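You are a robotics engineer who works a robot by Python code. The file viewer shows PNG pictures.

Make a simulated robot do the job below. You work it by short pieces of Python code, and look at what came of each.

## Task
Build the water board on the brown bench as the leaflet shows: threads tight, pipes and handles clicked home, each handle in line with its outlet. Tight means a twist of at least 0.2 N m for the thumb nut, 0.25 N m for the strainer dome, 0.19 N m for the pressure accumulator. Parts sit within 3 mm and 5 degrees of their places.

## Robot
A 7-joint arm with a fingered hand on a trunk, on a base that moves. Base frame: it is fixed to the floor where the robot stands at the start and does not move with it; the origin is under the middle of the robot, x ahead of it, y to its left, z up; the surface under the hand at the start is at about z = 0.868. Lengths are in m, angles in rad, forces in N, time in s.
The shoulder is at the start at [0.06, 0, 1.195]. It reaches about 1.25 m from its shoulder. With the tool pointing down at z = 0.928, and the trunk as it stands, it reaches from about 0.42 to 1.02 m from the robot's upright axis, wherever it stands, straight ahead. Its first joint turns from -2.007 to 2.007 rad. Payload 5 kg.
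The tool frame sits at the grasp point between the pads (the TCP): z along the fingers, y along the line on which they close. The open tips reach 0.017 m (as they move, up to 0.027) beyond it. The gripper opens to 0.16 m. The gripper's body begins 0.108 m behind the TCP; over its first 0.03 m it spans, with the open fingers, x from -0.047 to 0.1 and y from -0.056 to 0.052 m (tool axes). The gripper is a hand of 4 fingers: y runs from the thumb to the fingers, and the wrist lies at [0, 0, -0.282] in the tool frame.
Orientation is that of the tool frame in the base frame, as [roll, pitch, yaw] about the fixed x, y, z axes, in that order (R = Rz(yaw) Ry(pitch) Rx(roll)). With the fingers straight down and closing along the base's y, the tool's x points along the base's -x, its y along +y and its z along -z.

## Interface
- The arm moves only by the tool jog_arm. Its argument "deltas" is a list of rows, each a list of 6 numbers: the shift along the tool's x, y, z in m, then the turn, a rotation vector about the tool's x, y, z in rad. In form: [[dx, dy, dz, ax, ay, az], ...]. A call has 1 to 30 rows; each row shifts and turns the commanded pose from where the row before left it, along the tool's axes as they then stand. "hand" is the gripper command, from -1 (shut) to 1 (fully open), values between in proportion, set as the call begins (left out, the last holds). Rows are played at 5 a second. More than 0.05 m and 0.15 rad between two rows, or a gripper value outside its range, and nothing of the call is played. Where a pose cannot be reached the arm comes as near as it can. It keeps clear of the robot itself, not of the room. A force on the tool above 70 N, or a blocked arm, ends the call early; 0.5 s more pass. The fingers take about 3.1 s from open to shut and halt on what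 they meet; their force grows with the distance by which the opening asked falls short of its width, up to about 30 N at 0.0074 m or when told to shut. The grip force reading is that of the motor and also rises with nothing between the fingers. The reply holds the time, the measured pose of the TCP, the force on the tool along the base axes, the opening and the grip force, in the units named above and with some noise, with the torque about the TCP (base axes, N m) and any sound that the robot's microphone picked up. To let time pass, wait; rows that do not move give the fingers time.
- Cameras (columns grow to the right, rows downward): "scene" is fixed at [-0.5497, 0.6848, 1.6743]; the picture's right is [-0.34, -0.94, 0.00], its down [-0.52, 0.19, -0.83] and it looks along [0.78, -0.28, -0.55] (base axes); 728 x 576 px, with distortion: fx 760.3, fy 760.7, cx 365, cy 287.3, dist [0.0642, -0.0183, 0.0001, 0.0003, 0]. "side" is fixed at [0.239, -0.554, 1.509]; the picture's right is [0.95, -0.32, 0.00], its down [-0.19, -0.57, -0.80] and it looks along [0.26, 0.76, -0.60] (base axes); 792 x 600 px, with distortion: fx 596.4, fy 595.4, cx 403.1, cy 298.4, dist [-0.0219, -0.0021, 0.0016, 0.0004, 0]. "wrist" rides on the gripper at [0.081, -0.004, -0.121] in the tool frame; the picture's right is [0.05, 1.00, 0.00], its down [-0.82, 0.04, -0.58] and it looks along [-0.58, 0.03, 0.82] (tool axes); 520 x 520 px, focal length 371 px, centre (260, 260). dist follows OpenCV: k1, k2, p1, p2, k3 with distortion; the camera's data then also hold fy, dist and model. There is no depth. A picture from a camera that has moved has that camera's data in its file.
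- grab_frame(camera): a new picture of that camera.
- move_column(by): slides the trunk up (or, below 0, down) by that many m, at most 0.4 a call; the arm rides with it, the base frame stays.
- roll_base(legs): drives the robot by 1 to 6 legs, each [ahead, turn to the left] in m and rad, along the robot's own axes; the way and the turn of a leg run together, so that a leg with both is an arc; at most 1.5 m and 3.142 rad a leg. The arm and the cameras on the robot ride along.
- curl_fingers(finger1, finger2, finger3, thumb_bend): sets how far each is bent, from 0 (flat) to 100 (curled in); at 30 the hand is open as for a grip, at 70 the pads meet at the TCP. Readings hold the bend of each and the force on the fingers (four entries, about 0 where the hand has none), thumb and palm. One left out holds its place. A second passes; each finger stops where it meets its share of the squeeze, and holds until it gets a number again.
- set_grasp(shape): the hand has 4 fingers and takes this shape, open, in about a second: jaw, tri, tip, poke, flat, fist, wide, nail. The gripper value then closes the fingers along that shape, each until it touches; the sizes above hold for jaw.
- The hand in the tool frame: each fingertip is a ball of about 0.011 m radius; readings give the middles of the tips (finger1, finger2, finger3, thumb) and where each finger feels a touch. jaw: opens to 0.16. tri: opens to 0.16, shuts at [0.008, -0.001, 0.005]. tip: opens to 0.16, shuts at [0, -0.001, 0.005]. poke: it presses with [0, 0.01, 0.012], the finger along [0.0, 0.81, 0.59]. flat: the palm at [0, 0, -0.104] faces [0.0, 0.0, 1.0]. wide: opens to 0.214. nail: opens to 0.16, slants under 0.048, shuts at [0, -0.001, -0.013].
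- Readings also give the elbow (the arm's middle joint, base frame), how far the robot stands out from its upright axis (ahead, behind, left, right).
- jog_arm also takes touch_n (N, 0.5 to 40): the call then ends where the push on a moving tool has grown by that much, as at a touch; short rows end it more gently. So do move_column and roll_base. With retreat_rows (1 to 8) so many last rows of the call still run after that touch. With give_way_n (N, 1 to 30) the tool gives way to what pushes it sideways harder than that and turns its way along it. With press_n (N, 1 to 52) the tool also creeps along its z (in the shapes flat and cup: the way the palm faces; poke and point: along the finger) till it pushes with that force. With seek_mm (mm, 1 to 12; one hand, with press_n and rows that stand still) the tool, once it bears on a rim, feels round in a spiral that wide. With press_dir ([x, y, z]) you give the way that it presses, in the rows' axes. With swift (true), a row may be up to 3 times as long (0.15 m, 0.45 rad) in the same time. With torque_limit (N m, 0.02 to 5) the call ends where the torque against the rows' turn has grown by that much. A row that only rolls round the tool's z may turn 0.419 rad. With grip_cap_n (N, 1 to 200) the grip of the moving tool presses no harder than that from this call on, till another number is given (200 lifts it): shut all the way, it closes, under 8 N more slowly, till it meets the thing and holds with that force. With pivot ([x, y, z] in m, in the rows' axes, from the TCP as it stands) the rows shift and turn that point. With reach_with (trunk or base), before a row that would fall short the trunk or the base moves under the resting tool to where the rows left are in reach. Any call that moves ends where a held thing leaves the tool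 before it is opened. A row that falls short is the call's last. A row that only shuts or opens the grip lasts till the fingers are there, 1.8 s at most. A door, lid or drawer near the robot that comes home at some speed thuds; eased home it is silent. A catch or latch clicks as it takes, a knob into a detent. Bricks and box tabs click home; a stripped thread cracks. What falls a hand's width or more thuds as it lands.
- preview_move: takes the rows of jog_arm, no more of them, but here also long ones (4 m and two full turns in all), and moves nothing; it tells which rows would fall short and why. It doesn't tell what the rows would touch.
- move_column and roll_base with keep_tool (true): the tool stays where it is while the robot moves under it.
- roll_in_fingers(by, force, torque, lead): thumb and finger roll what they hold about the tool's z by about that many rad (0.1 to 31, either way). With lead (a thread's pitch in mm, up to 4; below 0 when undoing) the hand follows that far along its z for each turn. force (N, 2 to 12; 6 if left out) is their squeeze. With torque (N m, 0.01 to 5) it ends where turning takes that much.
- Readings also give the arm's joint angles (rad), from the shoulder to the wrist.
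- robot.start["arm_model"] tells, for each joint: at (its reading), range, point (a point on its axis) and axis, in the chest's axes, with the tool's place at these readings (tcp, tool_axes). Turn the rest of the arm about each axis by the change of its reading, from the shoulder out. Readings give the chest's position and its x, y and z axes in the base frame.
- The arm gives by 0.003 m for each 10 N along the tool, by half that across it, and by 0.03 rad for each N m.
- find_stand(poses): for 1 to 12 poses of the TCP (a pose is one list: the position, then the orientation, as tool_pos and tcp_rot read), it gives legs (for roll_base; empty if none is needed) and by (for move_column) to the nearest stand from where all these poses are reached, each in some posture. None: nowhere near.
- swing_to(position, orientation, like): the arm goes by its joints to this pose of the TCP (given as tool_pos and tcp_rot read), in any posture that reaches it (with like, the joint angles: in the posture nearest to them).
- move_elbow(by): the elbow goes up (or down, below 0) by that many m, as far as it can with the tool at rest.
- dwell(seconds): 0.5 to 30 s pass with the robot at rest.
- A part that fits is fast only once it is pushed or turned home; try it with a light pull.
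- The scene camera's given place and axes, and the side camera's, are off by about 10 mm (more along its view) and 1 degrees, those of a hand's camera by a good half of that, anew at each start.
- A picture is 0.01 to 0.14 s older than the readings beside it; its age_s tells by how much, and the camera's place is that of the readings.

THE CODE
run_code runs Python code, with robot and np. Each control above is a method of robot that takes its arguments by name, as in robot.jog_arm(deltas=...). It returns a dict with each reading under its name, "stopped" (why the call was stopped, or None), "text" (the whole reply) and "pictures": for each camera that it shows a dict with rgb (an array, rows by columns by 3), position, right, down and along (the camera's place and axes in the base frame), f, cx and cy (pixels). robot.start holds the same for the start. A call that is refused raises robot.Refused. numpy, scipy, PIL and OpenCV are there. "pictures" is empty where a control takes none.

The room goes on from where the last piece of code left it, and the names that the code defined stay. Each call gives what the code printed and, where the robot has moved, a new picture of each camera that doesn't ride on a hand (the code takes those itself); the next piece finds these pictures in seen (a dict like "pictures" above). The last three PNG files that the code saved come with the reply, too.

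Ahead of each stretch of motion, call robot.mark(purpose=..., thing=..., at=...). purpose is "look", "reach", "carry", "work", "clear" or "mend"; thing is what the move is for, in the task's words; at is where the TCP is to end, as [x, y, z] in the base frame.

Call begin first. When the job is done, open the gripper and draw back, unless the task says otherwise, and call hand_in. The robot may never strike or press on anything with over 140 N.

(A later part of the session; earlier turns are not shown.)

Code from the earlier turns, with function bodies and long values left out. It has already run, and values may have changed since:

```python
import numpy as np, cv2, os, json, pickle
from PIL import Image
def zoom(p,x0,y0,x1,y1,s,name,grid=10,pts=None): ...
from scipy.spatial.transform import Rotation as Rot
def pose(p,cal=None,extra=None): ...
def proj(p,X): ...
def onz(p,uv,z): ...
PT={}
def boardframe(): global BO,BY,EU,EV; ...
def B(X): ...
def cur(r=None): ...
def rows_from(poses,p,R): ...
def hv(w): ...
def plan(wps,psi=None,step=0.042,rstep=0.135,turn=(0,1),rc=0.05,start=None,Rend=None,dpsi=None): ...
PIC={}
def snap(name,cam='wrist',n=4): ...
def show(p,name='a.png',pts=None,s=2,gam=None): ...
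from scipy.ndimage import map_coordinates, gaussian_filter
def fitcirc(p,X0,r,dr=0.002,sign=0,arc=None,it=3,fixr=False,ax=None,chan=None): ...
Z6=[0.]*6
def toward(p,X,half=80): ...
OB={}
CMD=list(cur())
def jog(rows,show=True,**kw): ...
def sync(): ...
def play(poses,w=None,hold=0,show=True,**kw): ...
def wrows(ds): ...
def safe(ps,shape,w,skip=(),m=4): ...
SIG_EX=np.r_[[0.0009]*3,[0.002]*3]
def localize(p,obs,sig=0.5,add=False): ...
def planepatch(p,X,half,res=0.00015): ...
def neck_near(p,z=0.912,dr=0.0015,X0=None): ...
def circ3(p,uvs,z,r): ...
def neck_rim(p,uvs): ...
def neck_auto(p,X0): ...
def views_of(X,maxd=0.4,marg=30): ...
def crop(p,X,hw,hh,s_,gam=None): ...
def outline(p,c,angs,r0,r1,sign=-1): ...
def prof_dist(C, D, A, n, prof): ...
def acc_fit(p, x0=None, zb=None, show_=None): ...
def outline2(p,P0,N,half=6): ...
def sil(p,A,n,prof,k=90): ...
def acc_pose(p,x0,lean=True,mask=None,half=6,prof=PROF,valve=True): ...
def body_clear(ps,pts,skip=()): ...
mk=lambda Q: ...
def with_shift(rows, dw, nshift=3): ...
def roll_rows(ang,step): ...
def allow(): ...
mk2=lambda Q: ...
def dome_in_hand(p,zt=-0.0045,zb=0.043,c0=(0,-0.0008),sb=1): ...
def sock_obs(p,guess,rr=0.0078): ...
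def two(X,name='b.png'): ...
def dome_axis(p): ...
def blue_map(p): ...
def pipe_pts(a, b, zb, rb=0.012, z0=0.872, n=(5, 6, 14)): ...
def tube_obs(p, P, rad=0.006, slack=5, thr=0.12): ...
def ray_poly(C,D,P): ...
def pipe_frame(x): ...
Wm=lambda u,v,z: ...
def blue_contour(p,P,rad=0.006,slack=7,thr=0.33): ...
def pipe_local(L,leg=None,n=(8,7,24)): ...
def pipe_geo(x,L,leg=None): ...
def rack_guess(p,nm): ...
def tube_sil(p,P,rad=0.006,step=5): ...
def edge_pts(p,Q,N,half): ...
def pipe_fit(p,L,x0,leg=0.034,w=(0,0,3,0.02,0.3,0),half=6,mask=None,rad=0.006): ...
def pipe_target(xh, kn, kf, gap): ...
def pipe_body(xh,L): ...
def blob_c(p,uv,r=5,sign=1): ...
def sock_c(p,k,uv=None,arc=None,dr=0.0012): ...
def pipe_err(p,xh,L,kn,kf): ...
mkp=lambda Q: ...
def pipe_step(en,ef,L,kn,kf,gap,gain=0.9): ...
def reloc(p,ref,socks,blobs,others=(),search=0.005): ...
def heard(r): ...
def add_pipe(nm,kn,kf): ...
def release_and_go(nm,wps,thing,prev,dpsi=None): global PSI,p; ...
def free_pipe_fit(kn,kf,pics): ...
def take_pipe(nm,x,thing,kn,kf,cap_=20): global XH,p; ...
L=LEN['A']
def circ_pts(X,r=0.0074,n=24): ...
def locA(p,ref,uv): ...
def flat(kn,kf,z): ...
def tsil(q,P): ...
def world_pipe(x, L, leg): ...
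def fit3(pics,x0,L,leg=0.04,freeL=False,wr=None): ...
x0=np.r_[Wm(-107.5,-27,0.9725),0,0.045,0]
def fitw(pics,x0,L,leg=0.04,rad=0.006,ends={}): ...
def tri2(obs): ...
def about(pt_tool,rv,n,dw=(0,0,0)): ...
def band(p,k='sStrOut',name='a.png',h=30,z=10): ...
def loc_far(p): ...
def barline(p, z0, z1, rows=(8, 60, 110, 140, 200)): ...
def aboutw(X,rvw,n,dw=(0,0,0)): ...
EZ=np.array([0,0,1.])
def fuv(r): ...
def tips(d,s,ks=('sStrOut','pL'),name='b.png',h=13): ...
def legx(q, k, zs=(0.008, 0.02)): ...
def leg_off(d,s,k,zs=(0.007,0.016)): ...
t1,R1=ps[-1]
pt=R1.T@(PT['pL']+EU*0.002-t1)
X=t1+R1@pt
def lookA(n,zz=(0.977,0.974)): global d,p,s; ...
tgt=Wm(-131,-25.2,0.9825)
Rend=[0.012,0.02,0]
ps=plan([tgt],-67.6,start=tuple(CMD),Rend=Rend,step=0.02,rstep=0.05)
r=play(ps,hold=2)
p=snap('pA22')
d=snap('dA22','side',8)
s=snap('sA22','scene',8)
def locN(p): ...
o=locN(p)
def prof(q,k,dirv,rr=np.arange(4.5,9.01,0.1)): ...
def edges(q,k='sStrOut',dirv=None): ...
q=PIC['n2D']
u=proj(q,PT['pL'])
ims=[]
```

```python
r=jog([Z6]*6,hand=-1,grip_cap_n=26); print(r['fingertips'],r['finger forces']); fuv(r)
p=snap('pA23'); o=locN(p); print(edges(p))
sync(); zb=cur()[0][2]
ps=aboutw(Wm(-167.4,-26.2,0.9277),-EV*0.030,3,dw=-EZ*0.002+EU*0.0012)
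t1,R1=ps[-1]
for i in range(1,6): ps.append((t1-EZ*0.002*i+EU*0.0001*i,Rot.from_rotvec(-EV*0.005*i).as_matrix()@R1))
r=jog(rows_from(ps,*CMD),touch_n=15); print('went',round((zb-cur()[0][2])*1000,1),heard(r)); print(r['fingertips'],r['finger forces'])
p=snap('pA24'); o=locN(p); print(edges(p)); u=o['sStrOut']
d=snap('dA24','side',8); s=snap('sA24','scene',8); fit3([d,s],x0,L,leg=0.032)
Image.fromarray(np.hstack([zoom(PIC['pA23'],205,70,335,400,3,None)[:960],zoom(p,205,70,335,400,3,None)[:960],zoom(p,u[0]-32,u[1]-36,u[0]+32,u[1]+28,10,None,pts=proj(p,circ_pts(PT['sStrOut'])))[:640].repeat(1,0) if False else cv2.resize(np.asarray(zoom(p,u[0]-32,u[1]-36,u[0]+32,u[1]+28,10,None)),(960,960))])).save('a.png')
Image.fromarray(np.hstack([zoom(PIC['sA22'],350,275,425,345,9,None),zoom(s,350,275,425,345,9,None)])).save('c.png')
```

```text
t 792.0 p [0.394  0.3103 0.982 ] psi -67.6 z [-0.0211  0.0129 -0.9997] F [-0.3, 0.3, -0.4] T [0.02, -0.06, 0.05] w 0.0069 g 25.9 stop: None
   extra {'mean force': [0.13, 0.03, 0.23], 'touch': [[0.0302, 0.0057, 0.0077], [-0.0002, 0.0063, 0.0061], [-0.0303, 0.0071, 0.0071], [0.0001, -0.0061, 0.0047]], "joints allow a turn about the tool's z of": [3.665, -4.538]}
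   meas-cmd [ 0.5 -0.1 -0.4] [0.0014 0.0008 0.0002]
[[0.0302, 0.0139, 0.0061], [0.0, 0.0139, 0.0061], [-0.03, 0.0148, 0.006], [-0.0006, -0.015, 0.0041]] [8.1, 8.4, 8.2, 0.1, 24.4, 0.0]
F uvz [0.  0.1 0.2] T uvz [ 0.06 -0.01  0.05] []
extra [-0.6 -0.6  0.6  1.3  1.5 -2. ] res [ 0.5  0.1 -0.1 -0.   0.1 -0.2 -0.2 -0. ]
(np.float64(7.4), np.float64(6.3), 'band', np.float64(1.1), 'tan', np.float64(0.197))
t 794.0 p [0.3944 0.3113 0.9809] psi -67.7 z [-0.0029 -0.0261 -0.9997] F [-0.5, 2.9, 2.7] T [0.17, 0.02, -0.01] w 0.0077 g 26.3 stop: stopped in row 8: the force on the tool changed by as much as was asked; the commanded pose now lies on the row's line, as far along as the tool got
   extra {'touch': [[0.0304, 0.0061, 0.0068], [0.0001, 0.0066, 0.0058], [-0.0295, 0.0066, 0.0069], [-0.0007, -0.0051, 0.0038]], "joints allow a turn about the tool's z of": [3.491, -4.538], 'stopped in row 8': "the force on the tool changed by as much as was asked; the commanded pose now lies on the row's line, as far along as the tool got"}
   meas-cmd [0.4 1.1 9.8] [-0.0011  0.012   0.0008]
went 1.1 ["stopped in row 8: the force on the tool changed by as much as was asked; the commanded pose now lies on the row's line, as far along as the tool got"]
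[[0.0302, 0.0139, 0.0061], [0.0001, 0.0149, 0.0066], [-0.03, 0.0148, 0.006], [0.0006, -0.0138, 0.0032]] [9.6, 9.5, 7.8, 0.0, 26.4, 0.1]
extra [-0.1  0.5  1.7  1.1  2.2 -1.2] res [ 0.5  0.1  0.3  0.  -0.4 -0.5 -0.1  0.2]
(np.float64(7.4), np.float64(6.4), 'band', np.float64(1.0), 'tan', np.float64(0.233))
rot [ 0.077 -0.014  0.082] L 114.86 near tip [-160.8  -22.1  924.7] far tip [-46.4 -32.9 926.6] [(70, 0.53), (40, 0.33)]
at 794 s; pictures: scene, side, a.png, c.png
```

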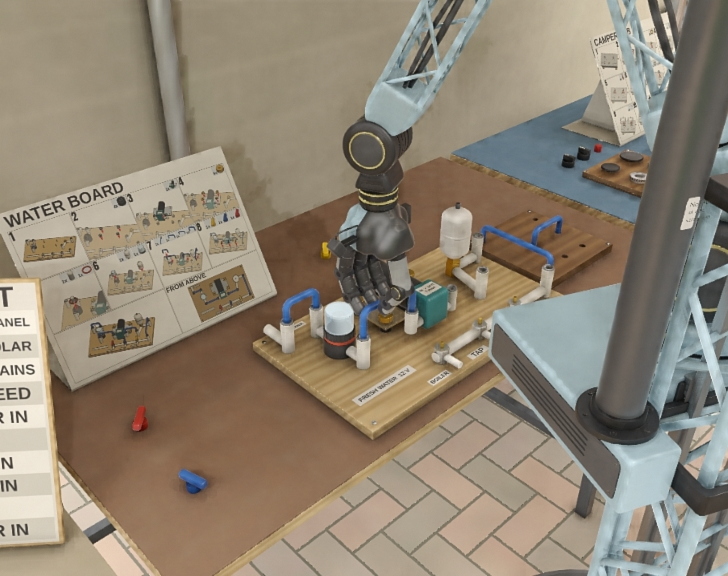

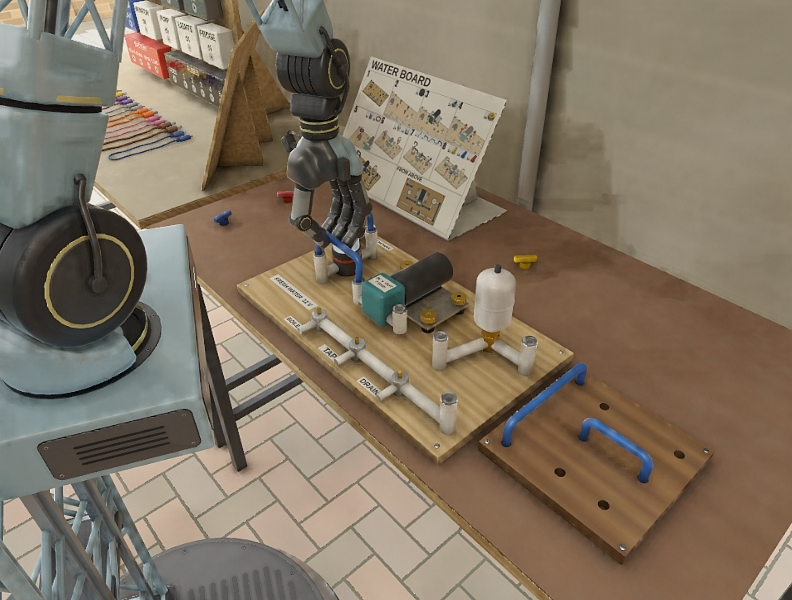

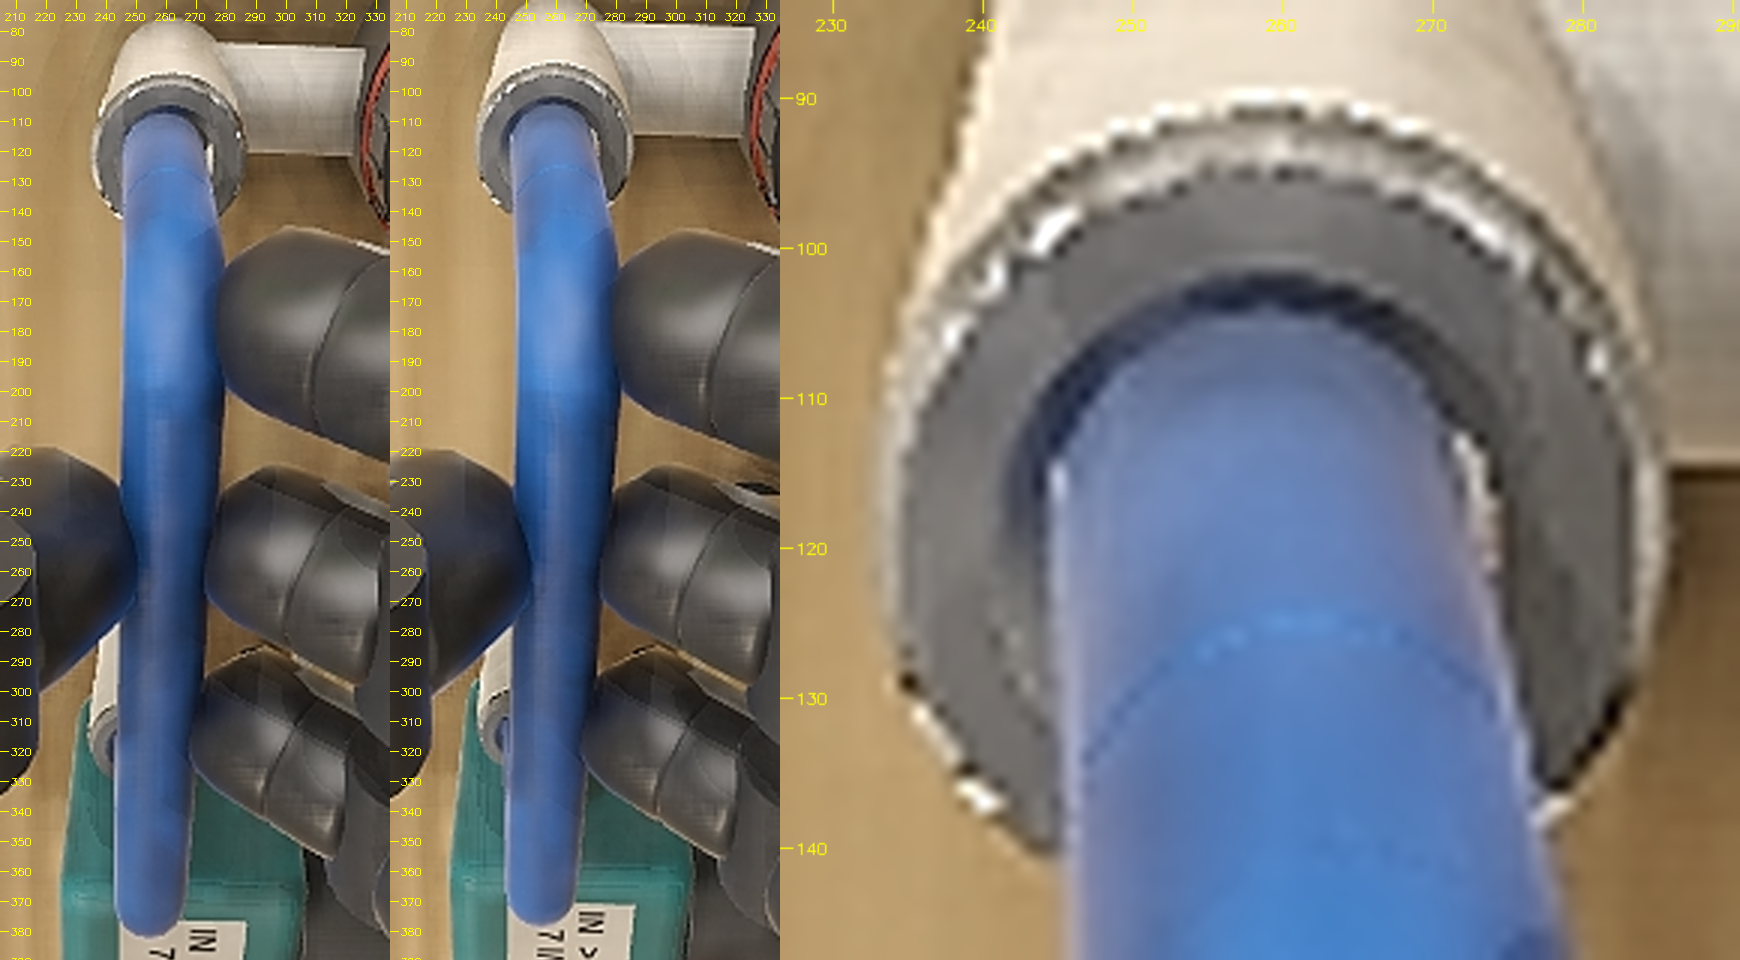

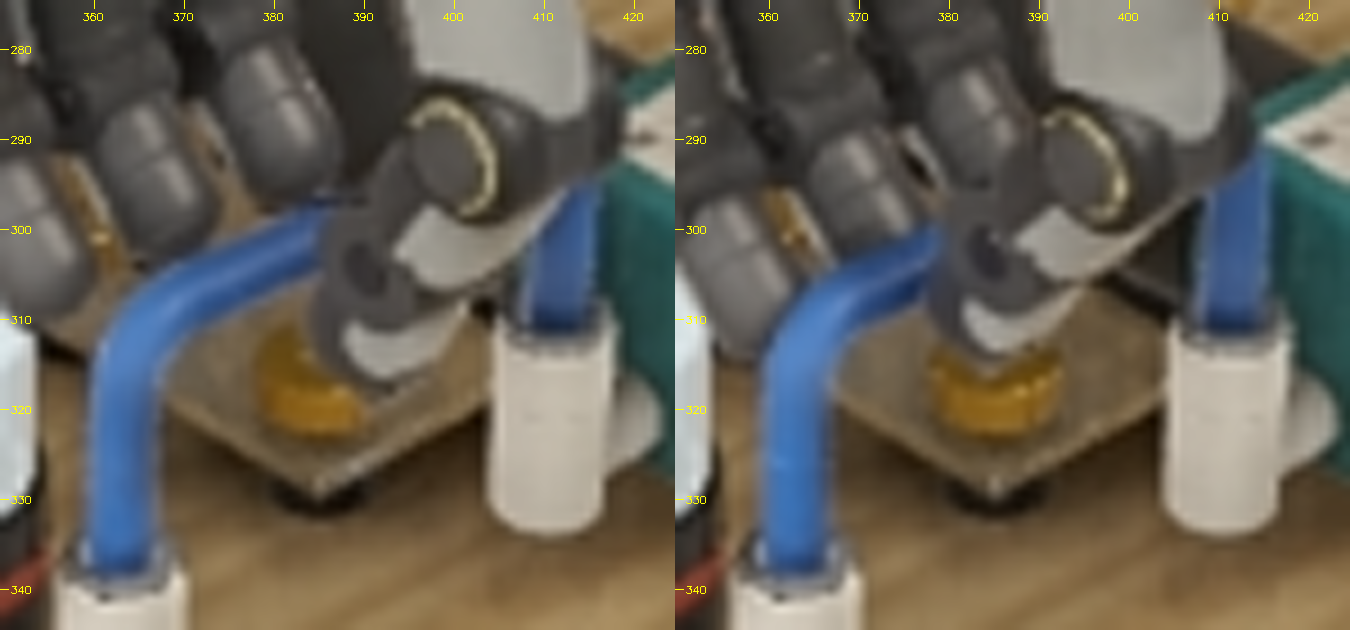

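```python
ks=['sStrOut','pL','pR2','sAccIn']
good=[]
names=list(PIC.keys()); i0=names.index('n3a') if 'n3a' in names else 0
for nm_,q in PIC.items():
    if q['rgb'].shape[0]!=520 or names.index(nm_)<i0-12: continue
    U=np.array([proj(q,PT[k]) for k in ks]); ins=[(10<u[0]<510 and 10<u[1]<510 and (PT[k]-pose(q)[0])@pose(q)[1][:,2]>0.03) for u,k in zip(U,ks)]
    if sum(ins)>=3: good.append((nm_,''.join('x' if i else '-' for i in ins),round(float(np.linalg.norm(pose(q)[0]-PT['pL'])),2)))
print(good); print(SIG_EX)
for k in ['stFL','stNL','stFR','stNR']: print(k,OB[k],B(PT[k]) if k in PT else '')
for k in PT:
    if k[0] in 'tp' and len(k)<5: print(k,B(PT[k]).round(1))
```

```text
[('n2o', 'xxx-', 0.16), ('n1d', '-xxx', 0.24), ('ac5', 'xxxx', 0.37), ('ac6', 'xxxx', 0.36), ('ac9', 'xxxx', 0.36), ('ac10', 'xxxx', 0.36), ('pc6', 'xxxx', 0.31), ('pc7', 'xxxx', 0.3), ('pc8', 'xxx-', 0.3), ('pA4', 'xxxx', 0.22), ('pA5', 'xxxx', 0.22), ('pA6', 'xxxx', 0.21), ('pA7', 'xxxx', 0.21), ('pA8', 'xxxx', 0.21), ('pA9', 'xxxx', 0.21), ('pA10', 'xxxx', 0.21), ('pA11', 'xxxx', 0.21), ('pA12', 'xxxx', 0.21), ('pA13', 'xxxx', 0.24), ('pA14', 'xxxx', 0.24), ('pA15', 'xxxx', 0.24), ('pA16', '-xxx', 0.19), ('pA17', '-xxx', 0.19), ('pA18', '-xxx', 0.19), ('pA19', '-xxx', 0.19), ('pA20', '-xxx', 0.19), ('pA21', '-xxx', 0.19), ('pA22', 'xxxx', 0.23), ('pA23', 'xxxx', 0.23), ('pA24', 'xxxx', 0.23)]
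[0.0009 0.0009 0.0009 0.002  0.002  0.002 ]
stFL ('cyl', array([-65.9594,  94.4194]), 13.5, 899.5) [-65.9594  94.4194 895.735 ]
stNL ('cyl', array([-66.1069,  22.0222]), 13.5, 899.5) [-66.1069  22.0222 895.7415]
stFR ('cyl', array([66.257 , 94.3422]), 13.5, 899.5) [ 66.257   94.3422 895.7543]
stNR ('cyl', array([65.8399, 22.3657]), 13.5, 899.5) [ 65.8399  22.3657 895.7786]
pA [-318.1   53.7  898.1]
pB [-421.8   56.2  898.1]
tee [164.8  62.7 908.2]
tA1 [204.1 188.4 974.8]
tA2 [306.8 177.5 971.3]
tA3 [227.3 243.9 974.9]
tAt [361.7 152.9 973.6]
t01 [ 160.5   78.8 1188.6]
t02 [ 172.9  107.  1188.1]
t03 [ 184.9  134.3 1188.2]
t0t [ 339.6   34.8 1189.9]
pL [-52.7 -27.5 928. ]
tNL [-66.1  22.  898.3]
tFL [-66.   94.4 898.3]
tFR [ 66.3  94.3 898.3]
pL2 [-50.6 -31.3 928. ]
pR2 [ 50.9 -27.8 928. ]
at 794 s; pictures: none, as the robot has not moved
```

```python
rows_=[]
for nm_ in ['ac9','ac5','pc7','n1d']:
    q=PIC[nm_]; ims=[]
    for k in ks:
        u=proj(q,PT[k]); h=int(0.0105*371/np.linalg.norm(pose(q)[0]-PT[k])*1.9)
        try: im=np.asarray(zoom(q,u[0]-h,u[1]-h,u[0]+h,u[1]+h,int(330/(2*h))+1,None,pts=proj(q,circ_pts(PT[k],0.0074,16))))
        except Exception as e: im=np.zeros((10,10,3),np.uint8)
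        ims.append(cv2.resize(im,(330,330)) if im.size else np.zeros((330,330,3),np.uint8))
    rows_.append(np.hstack(ims)); print(nm_,'extra' in q)
Image.fromarray(np.vstack(rows_)).save('a.png'); show(PIC['ac9'],'b.png')
```

```text
ac9 False
ac5 True
pc7 True
n1d True
at 794 s; pictures: a.png, b.png
```

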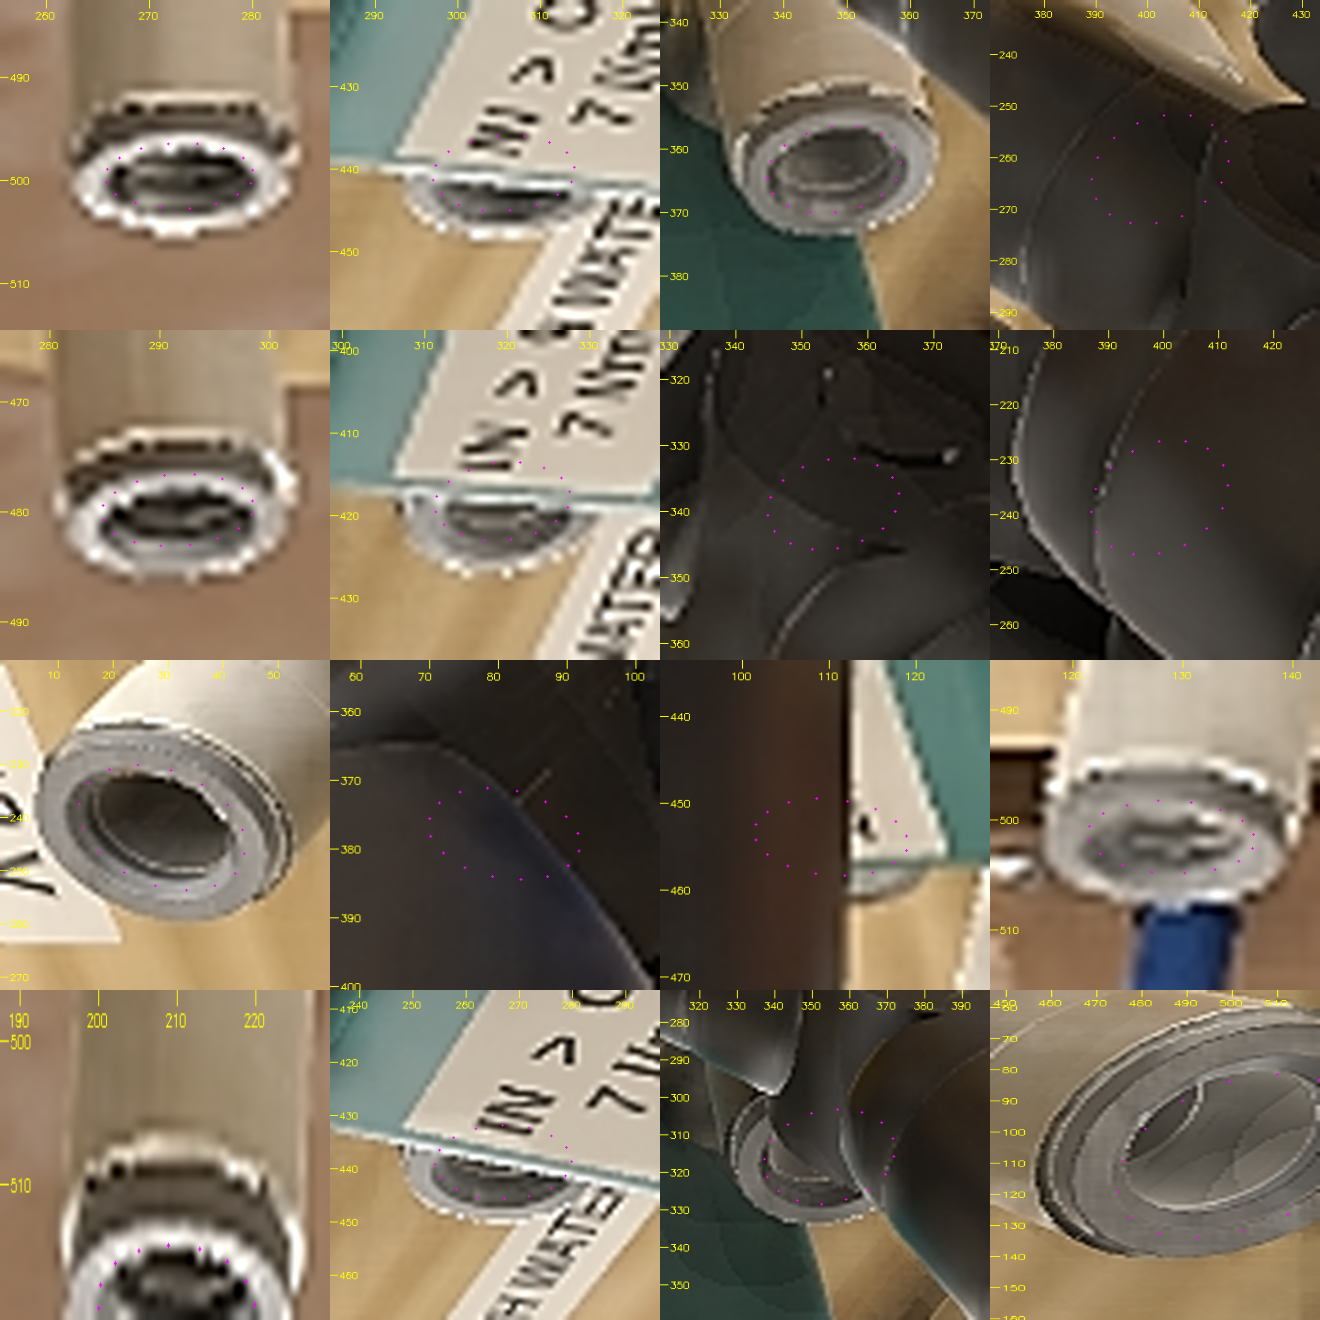

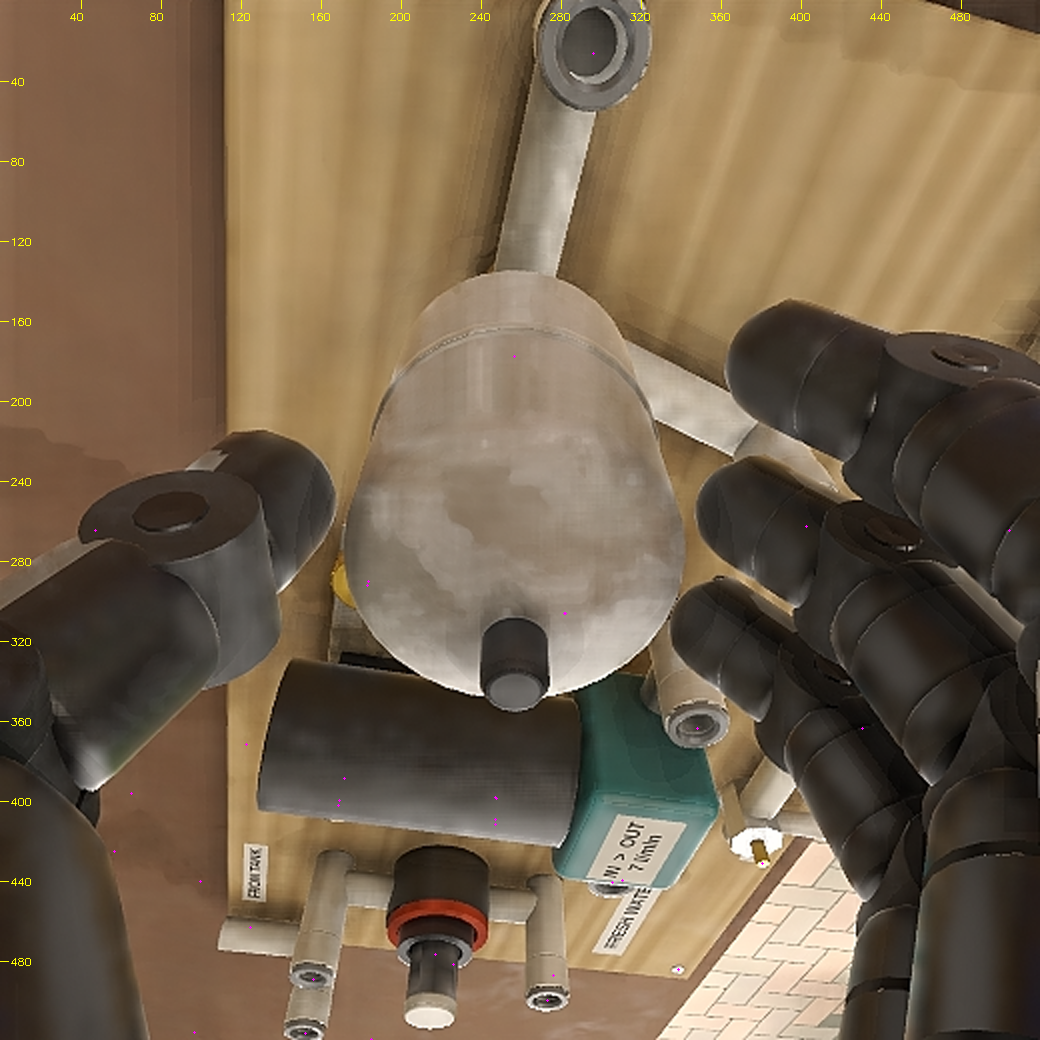

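```python
def pumppos(q,ref='pA22'):
    # shift of the pump's label against the reference picture, mm in u,v
    X=onz(PIC[ref],(272,392),0.947); A=planepatch(PIC[ref],X,0.012); Bq=planepatch(q,X,0.015); cc=cv2.matchTemplate(Bq,A,cv2.TM_CCOEFF_NORMED); _,mx,_,loc=cv2.minMaxLoc(cc)
    dd=np.r_[(np.array(loc)-(np.array(cc.shape[::-1])-1)/2)*0.15,0]; return np.round([dd@EU,dd@EV,mx],2)
def lookN(n,prev):
    global p,d,s,o
    p=snap('pA%d'%n); o=locN(p); print(edges(p),'v-side bands',edges(p,dirv=Rot.from_rotvec([0,0,0.9]).apply(-EU))[3],edges(p,dirv=Rot.from_rotvec([0,0,-0.9]).apply(-EU))[3],'pump',pumppos(p)); u=o['sStrOut']
    k,out=barline(p,0.9765,0.971,rows=(215,0,235)) if False else (None,None)
    d=snap('dA%d'%n,'side',6); s=snap('sA%d'%n,'scene',6)
    Image.fromarray(np.hstack([zoom(PIC['pA%d'%prev],205,70,335,400,3,None)[:960],zoom(p,205,70,335,400,3,None)[:960],cv2.resize(np.asarray(zoom(p,u[0]-32,u[1]-36,u[0]+32,u[1]+28,10,None)),(960,960))])).save('a.png')
    Image.fromarray(np.vstack([np.hstack([zoom(PIC['sA%d'%prev],350,280,425,345,7,None),zoom(s,350,280,425,345,7,None)]),np.hstack([zoom(PIC['dA%d'%prev],300,225,375,290,7,None),zoom(d,300,225,375,290,7,None)])])).save('c.png')
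print(pumppos(PIC['pA23']),pumppos(PIC['pA24']))
sync(); zb=cur()[0][2]
dl=-EV*0.0026+EU*0.003-EZ*0.0024
r=jog(wrows([tuple(-EV*0.0016),tuple(-EV*0.001+EU*0.001-EZ*0.0008)]+[tuple(EU*0.001-EZ*0.0008)]*2)+[Z6]*3); fuv(r); print('went',round((zb-cur()[0][2])*1000,1))
lookN(25,24)
```

```text
[-0.45 -0.29  0.96] [0.2  0.08 0.89]
t 795.5 p [0.3919 0.3098 0.9806] psi -67.8 z [ 0.0028 -0.0216 -0.9998] F [-0.8, 8.0, 10.5] T [0.25, -0.03, -0.05] w 0.0077 g 26.1 stop: None
   extra {'mean force': [-0.09, 8.2, 11.2], 'touch': [[0.0295, 0.0052, 0.0058], [0.0001, 0.0075, 0.005], [-0.0298, 0.0075, 0.0071], [-0.0003, -0.0049, 0.0044]], "joints allow a turn about the tool's z of": [3.665, -4.538]}
   meas-cmd [-1.3  2.3  2.1] [-0.007  0.002  0.001]
F uvz [-7.6  3.2 11.2] T uvz [ 0.13  0.22 -0.05] []
went 0.3
extra [-0.2 -0.1  0.5  0.5 -0.2  0.2] res [ 0.   0.3 -0.1 -0.   0.1 -0.4 -0.   0.1]
(np.float64(7.4), np.float64(6.3), 'band', np.float64(1.1), 'tan', np.float64(0.23)) v-side bands 1.2 1.0 pump [0.   0.   0.91]
at 796 s; pictures: scene, side, a.png, c.png
```

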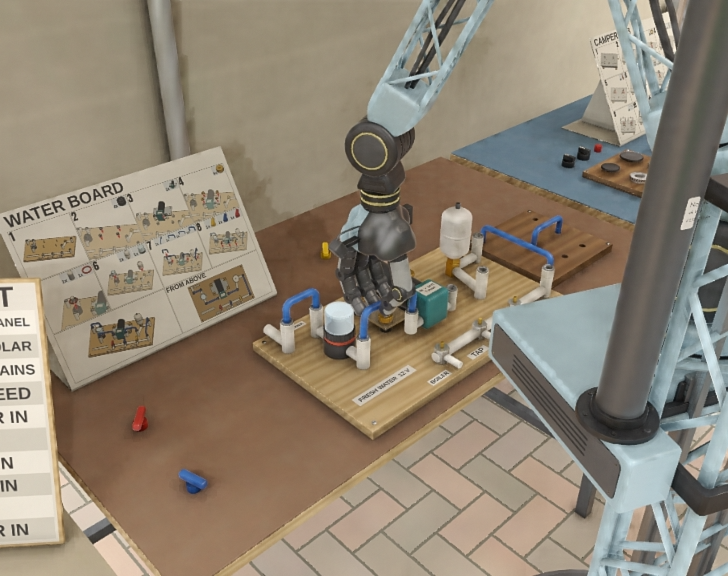

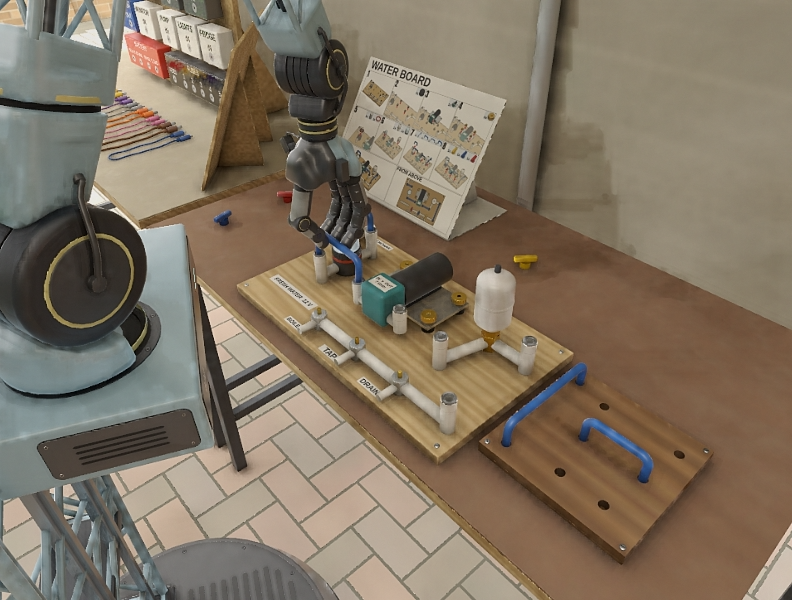

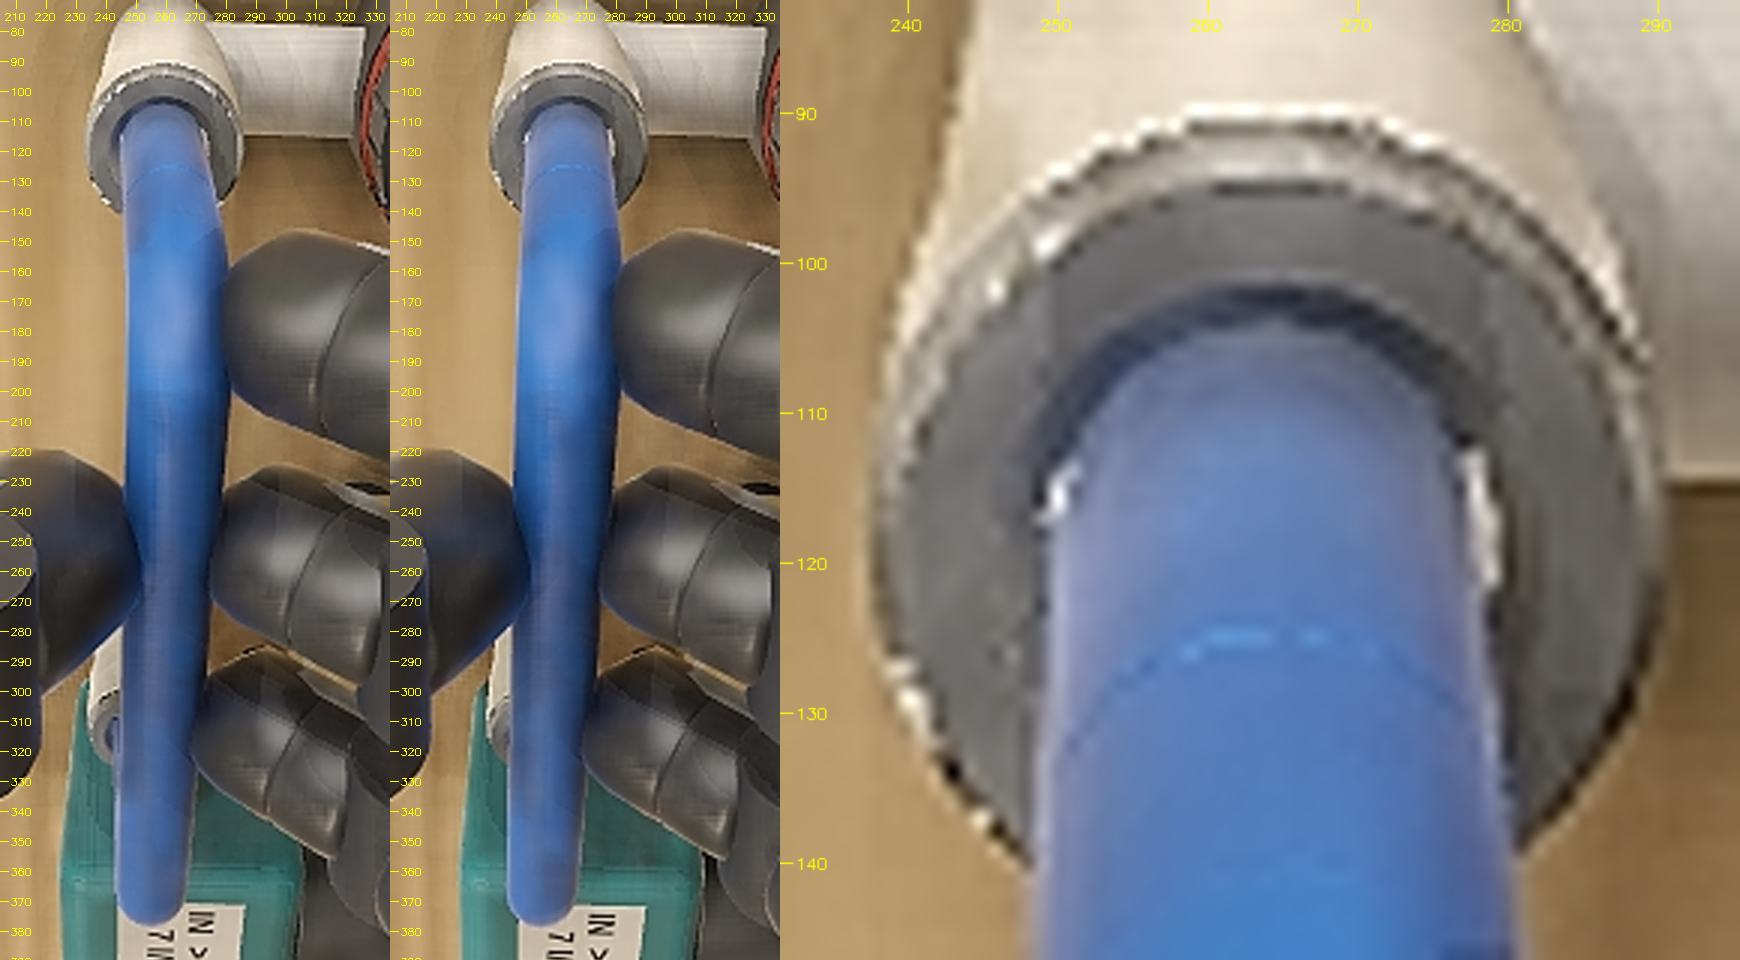

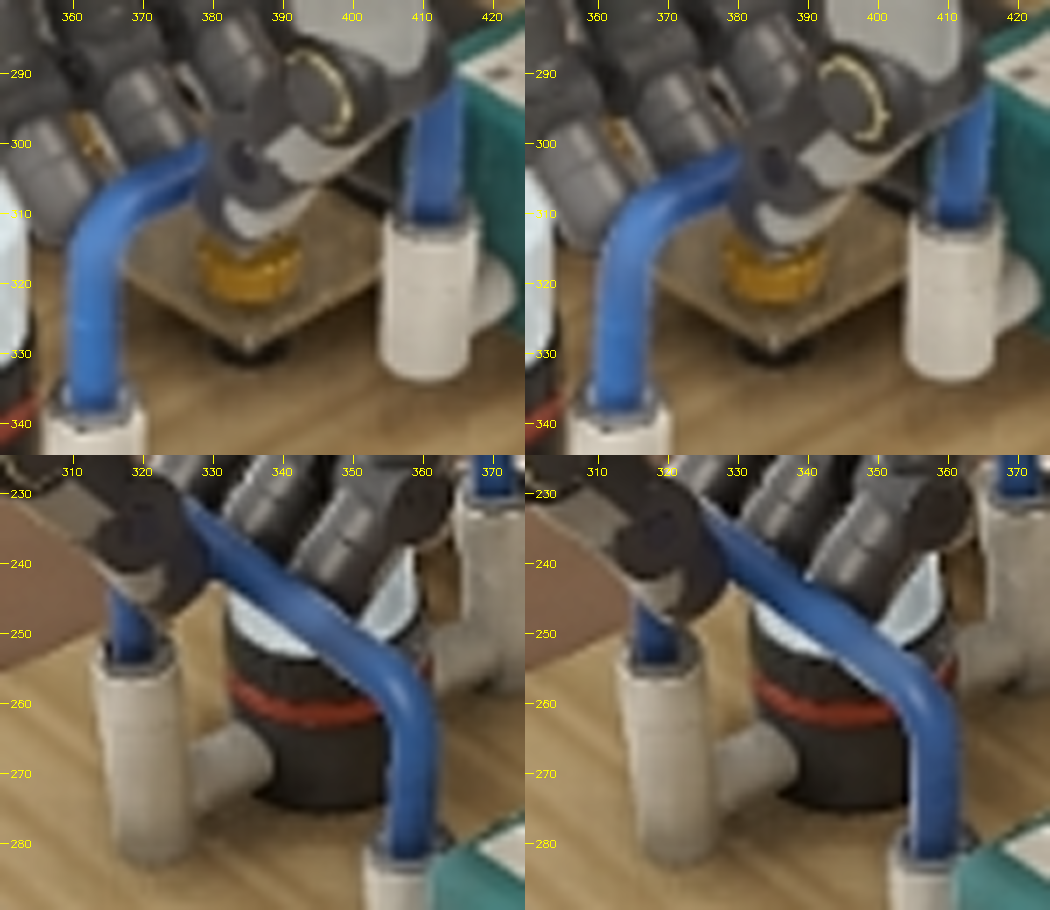

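```python
sync(); zb=cur()[0][2]
r=jog(wrows([tuple(EV*0.0004*(i<3)+EU*0.0015-EZ*0.0004) for i in range(5)])+[Z6]*3); fuv(r); print('went',round((zb-cur()[0][2])*1000,1))
lookN(26,25)
```

```text
t 797.2 p [0.3933 0.3088 0.9805] psi -67.6 z [-0.0021 -0.0149 -0.9999] F [-8.1, 24.6, 13.1] T [0.25, 0.03, -0.03] w 0.0078 g 26.3 stop: None
   extra {'mean force': [-8.62, 23.84, 13.36], 'touch': [[0.0303, 0.0064, 0.006], [0.0003, 0.0069, 0.0047], [-0.0293, 0.0069, 0.0069], [-0.0003, -0.0053, 0.0037]], "joints allow a turn about the tool's z of": [3.665, -4.538]}
   meas-cmd [-2.7  5.4  1.9] [ 0.0019  0.008  -0.0031]
F uvz [-25.3   1.5  13.4] T uvz [ 0.07  0.24 -0.03] []
went 0.1
extra [-0.5  0.4  1.2  1.1 -0.4  0.5] res [ 0.3  0.  -0.3 -0.1 -0.  -0.2 -0.1  0.2]
(np.float64(7.3), np.float64(6.1), 'band', np.float64(1.2), 'tan', np.float64(0.221)) v-side bands 1.1 1.7 pump [-0.2  -0.08  0.91]
at 797 s; pictures: scene, side, a.png, c.png
```

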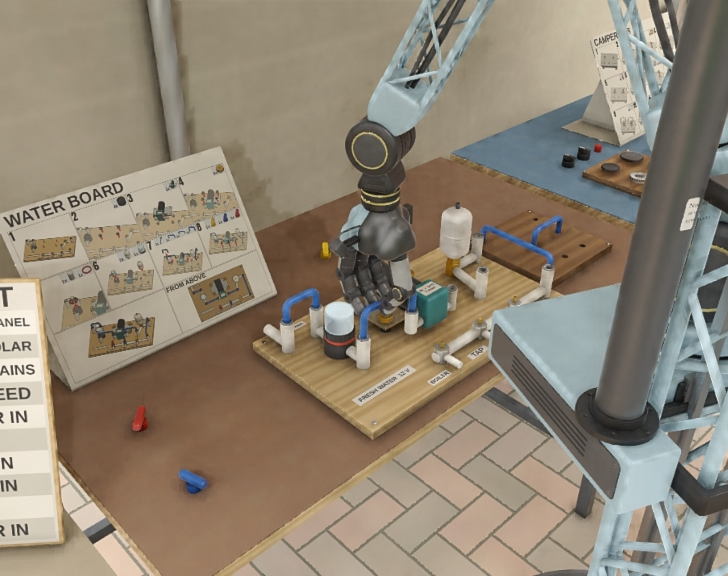

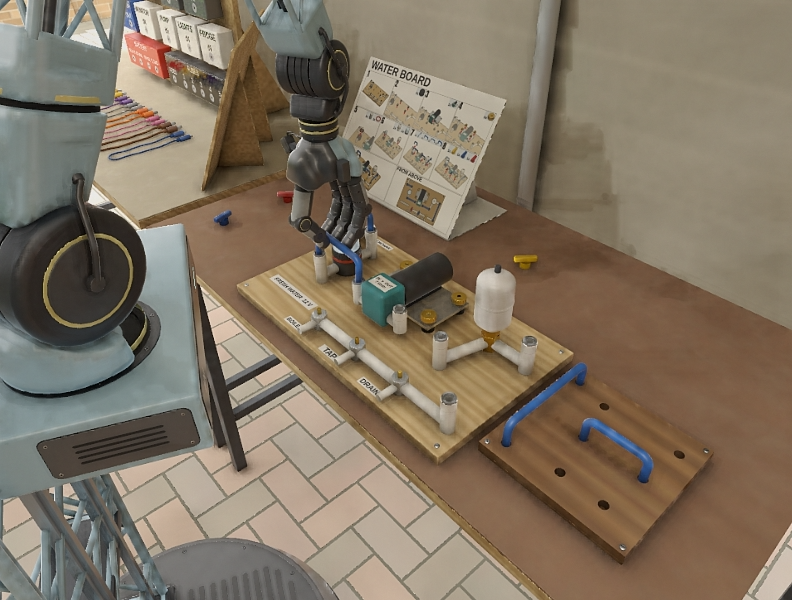

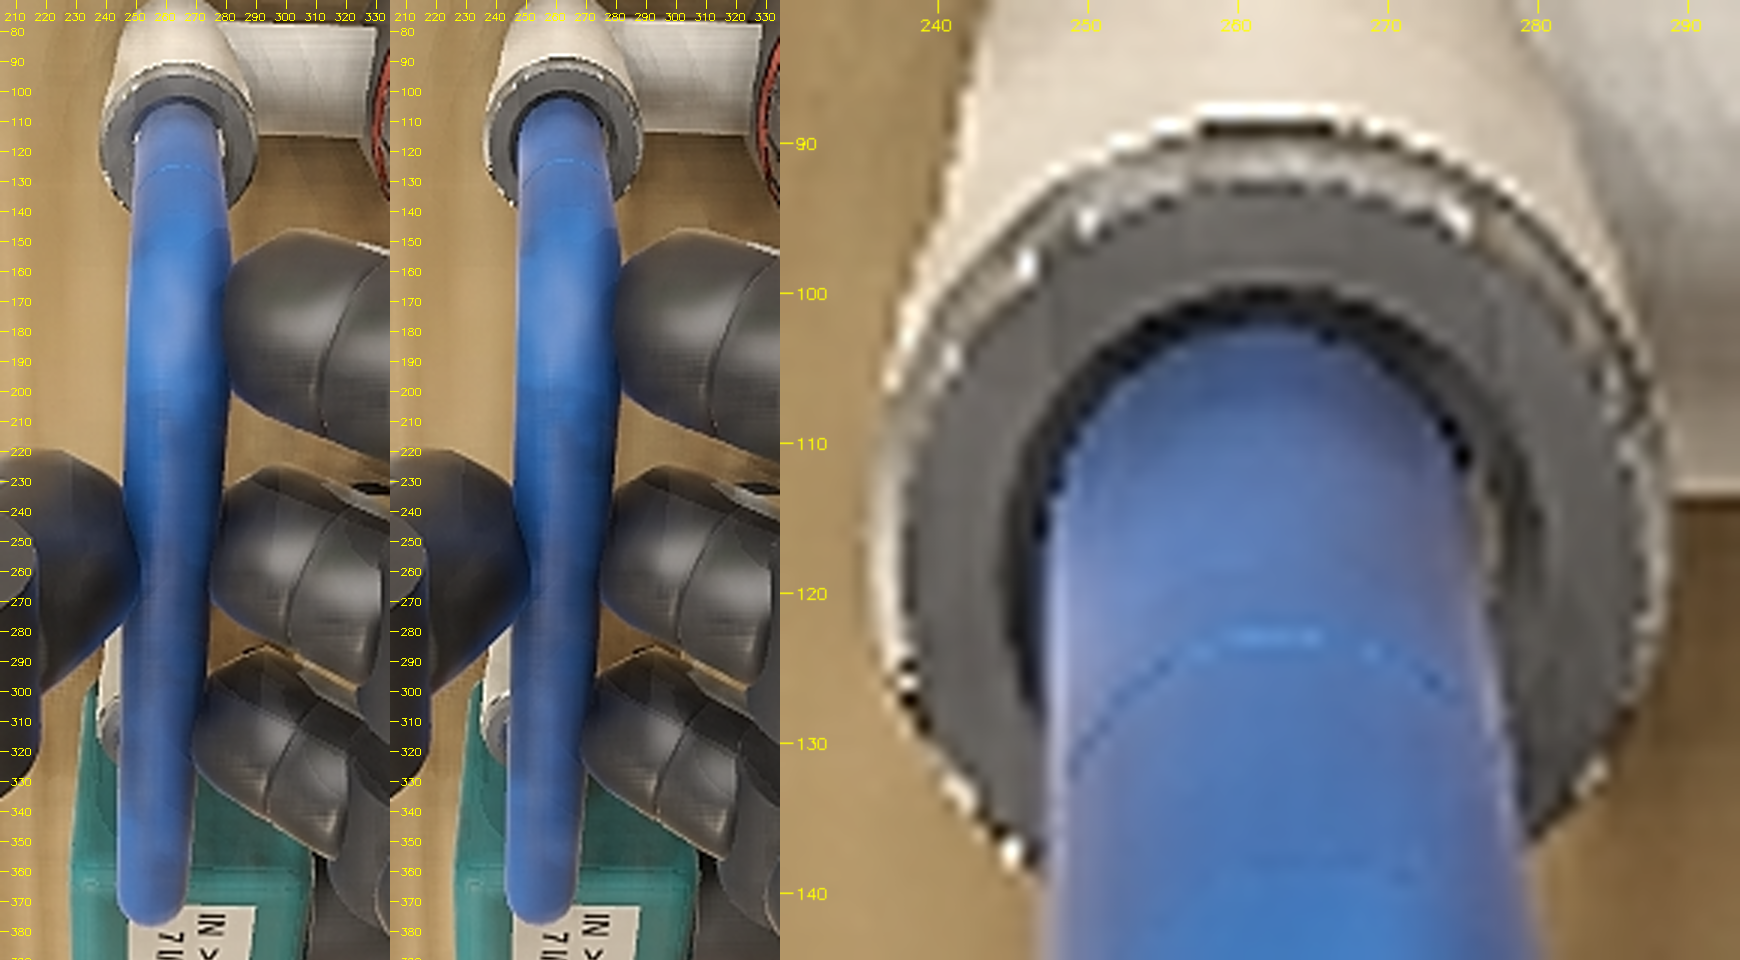

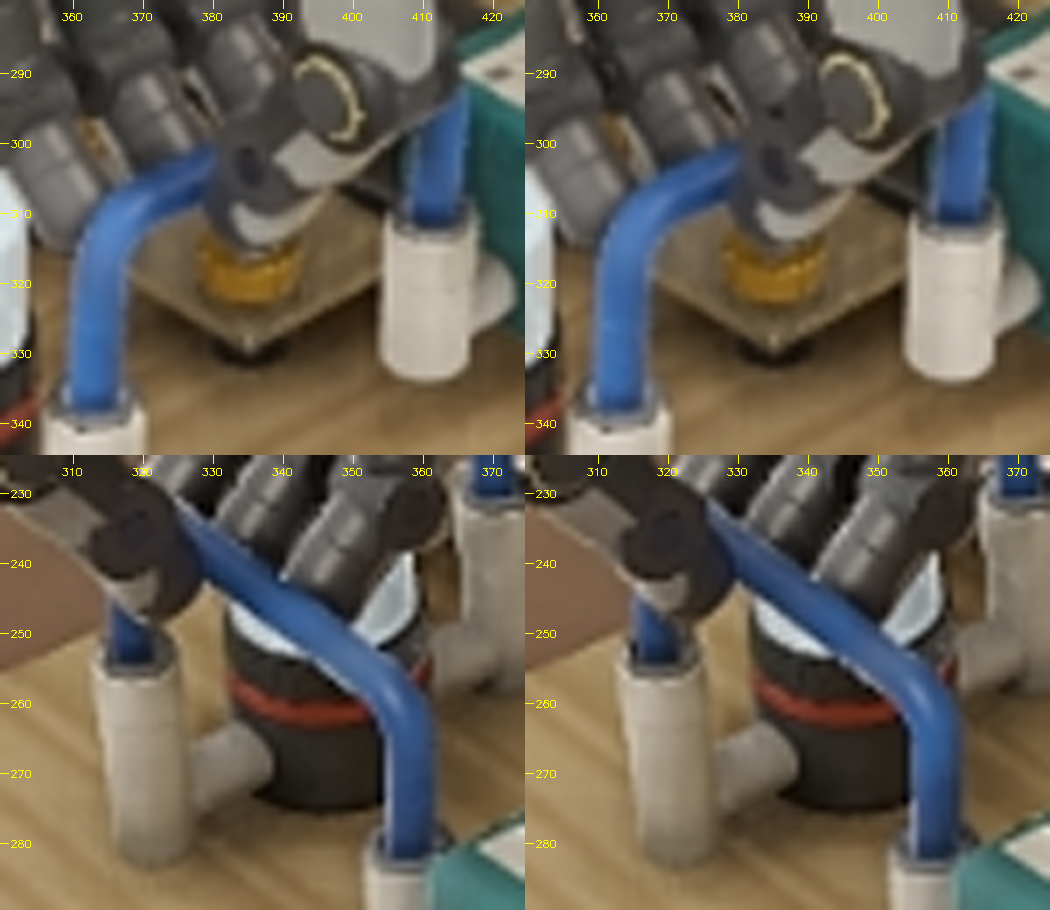

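```python
sync(); zb=cur()[0][2]
r=jog(wrows([tuple(-EZ*0.0012) for i in range(4)])+[Z6]*3); fuv(r); print('went',round((zb-cur()[0][2])*1000,1))
lookN(27,26)
```

```text
t 798.7 p [0.3938 0.3091 0.9776] psi -67.6 z [ 0.0021 -0.0197 -0.9998] F [-10.0, 27.5, 17.1] T [0.16, 0.02, 0.0] w 0.0084 g 25.8 stop: None
   extra {'mean force': [-10.58, 28.38, 17.61], 'touch': [[0.0304, 0.007, 0.0059], [-0.0004, 0.0068, 0.0056], [-0.0298, 0.0066, 0.0063], [-0.0005, -0.0051, 0.0035]], "joints allow a turn about the tool's z of": [3.665, -4.538]}
   meas-cmd [0.5 0.3 1.9] [-0.002 -0.006  0.   ]
F uvz [-30.3   1.5  17.6] T uvz [0.04 0.15 0.  ] []
went 2.9
extra [ 0.1 -0.6  0.5  1.   1.   0. ] res [-0.2 -0.3  0.3  0.6  0.1 -0.4 -0.   0. ]
(np.float64(7.3), np.float64(6.2), 'band', np.float64(1.1), 'tan', np.float64(0.231)) v-side bands 1.2 1.2 pump [-0.06 -0.14  0.93]
at 799 s; pictures: scene, side, a.png, c.png
```

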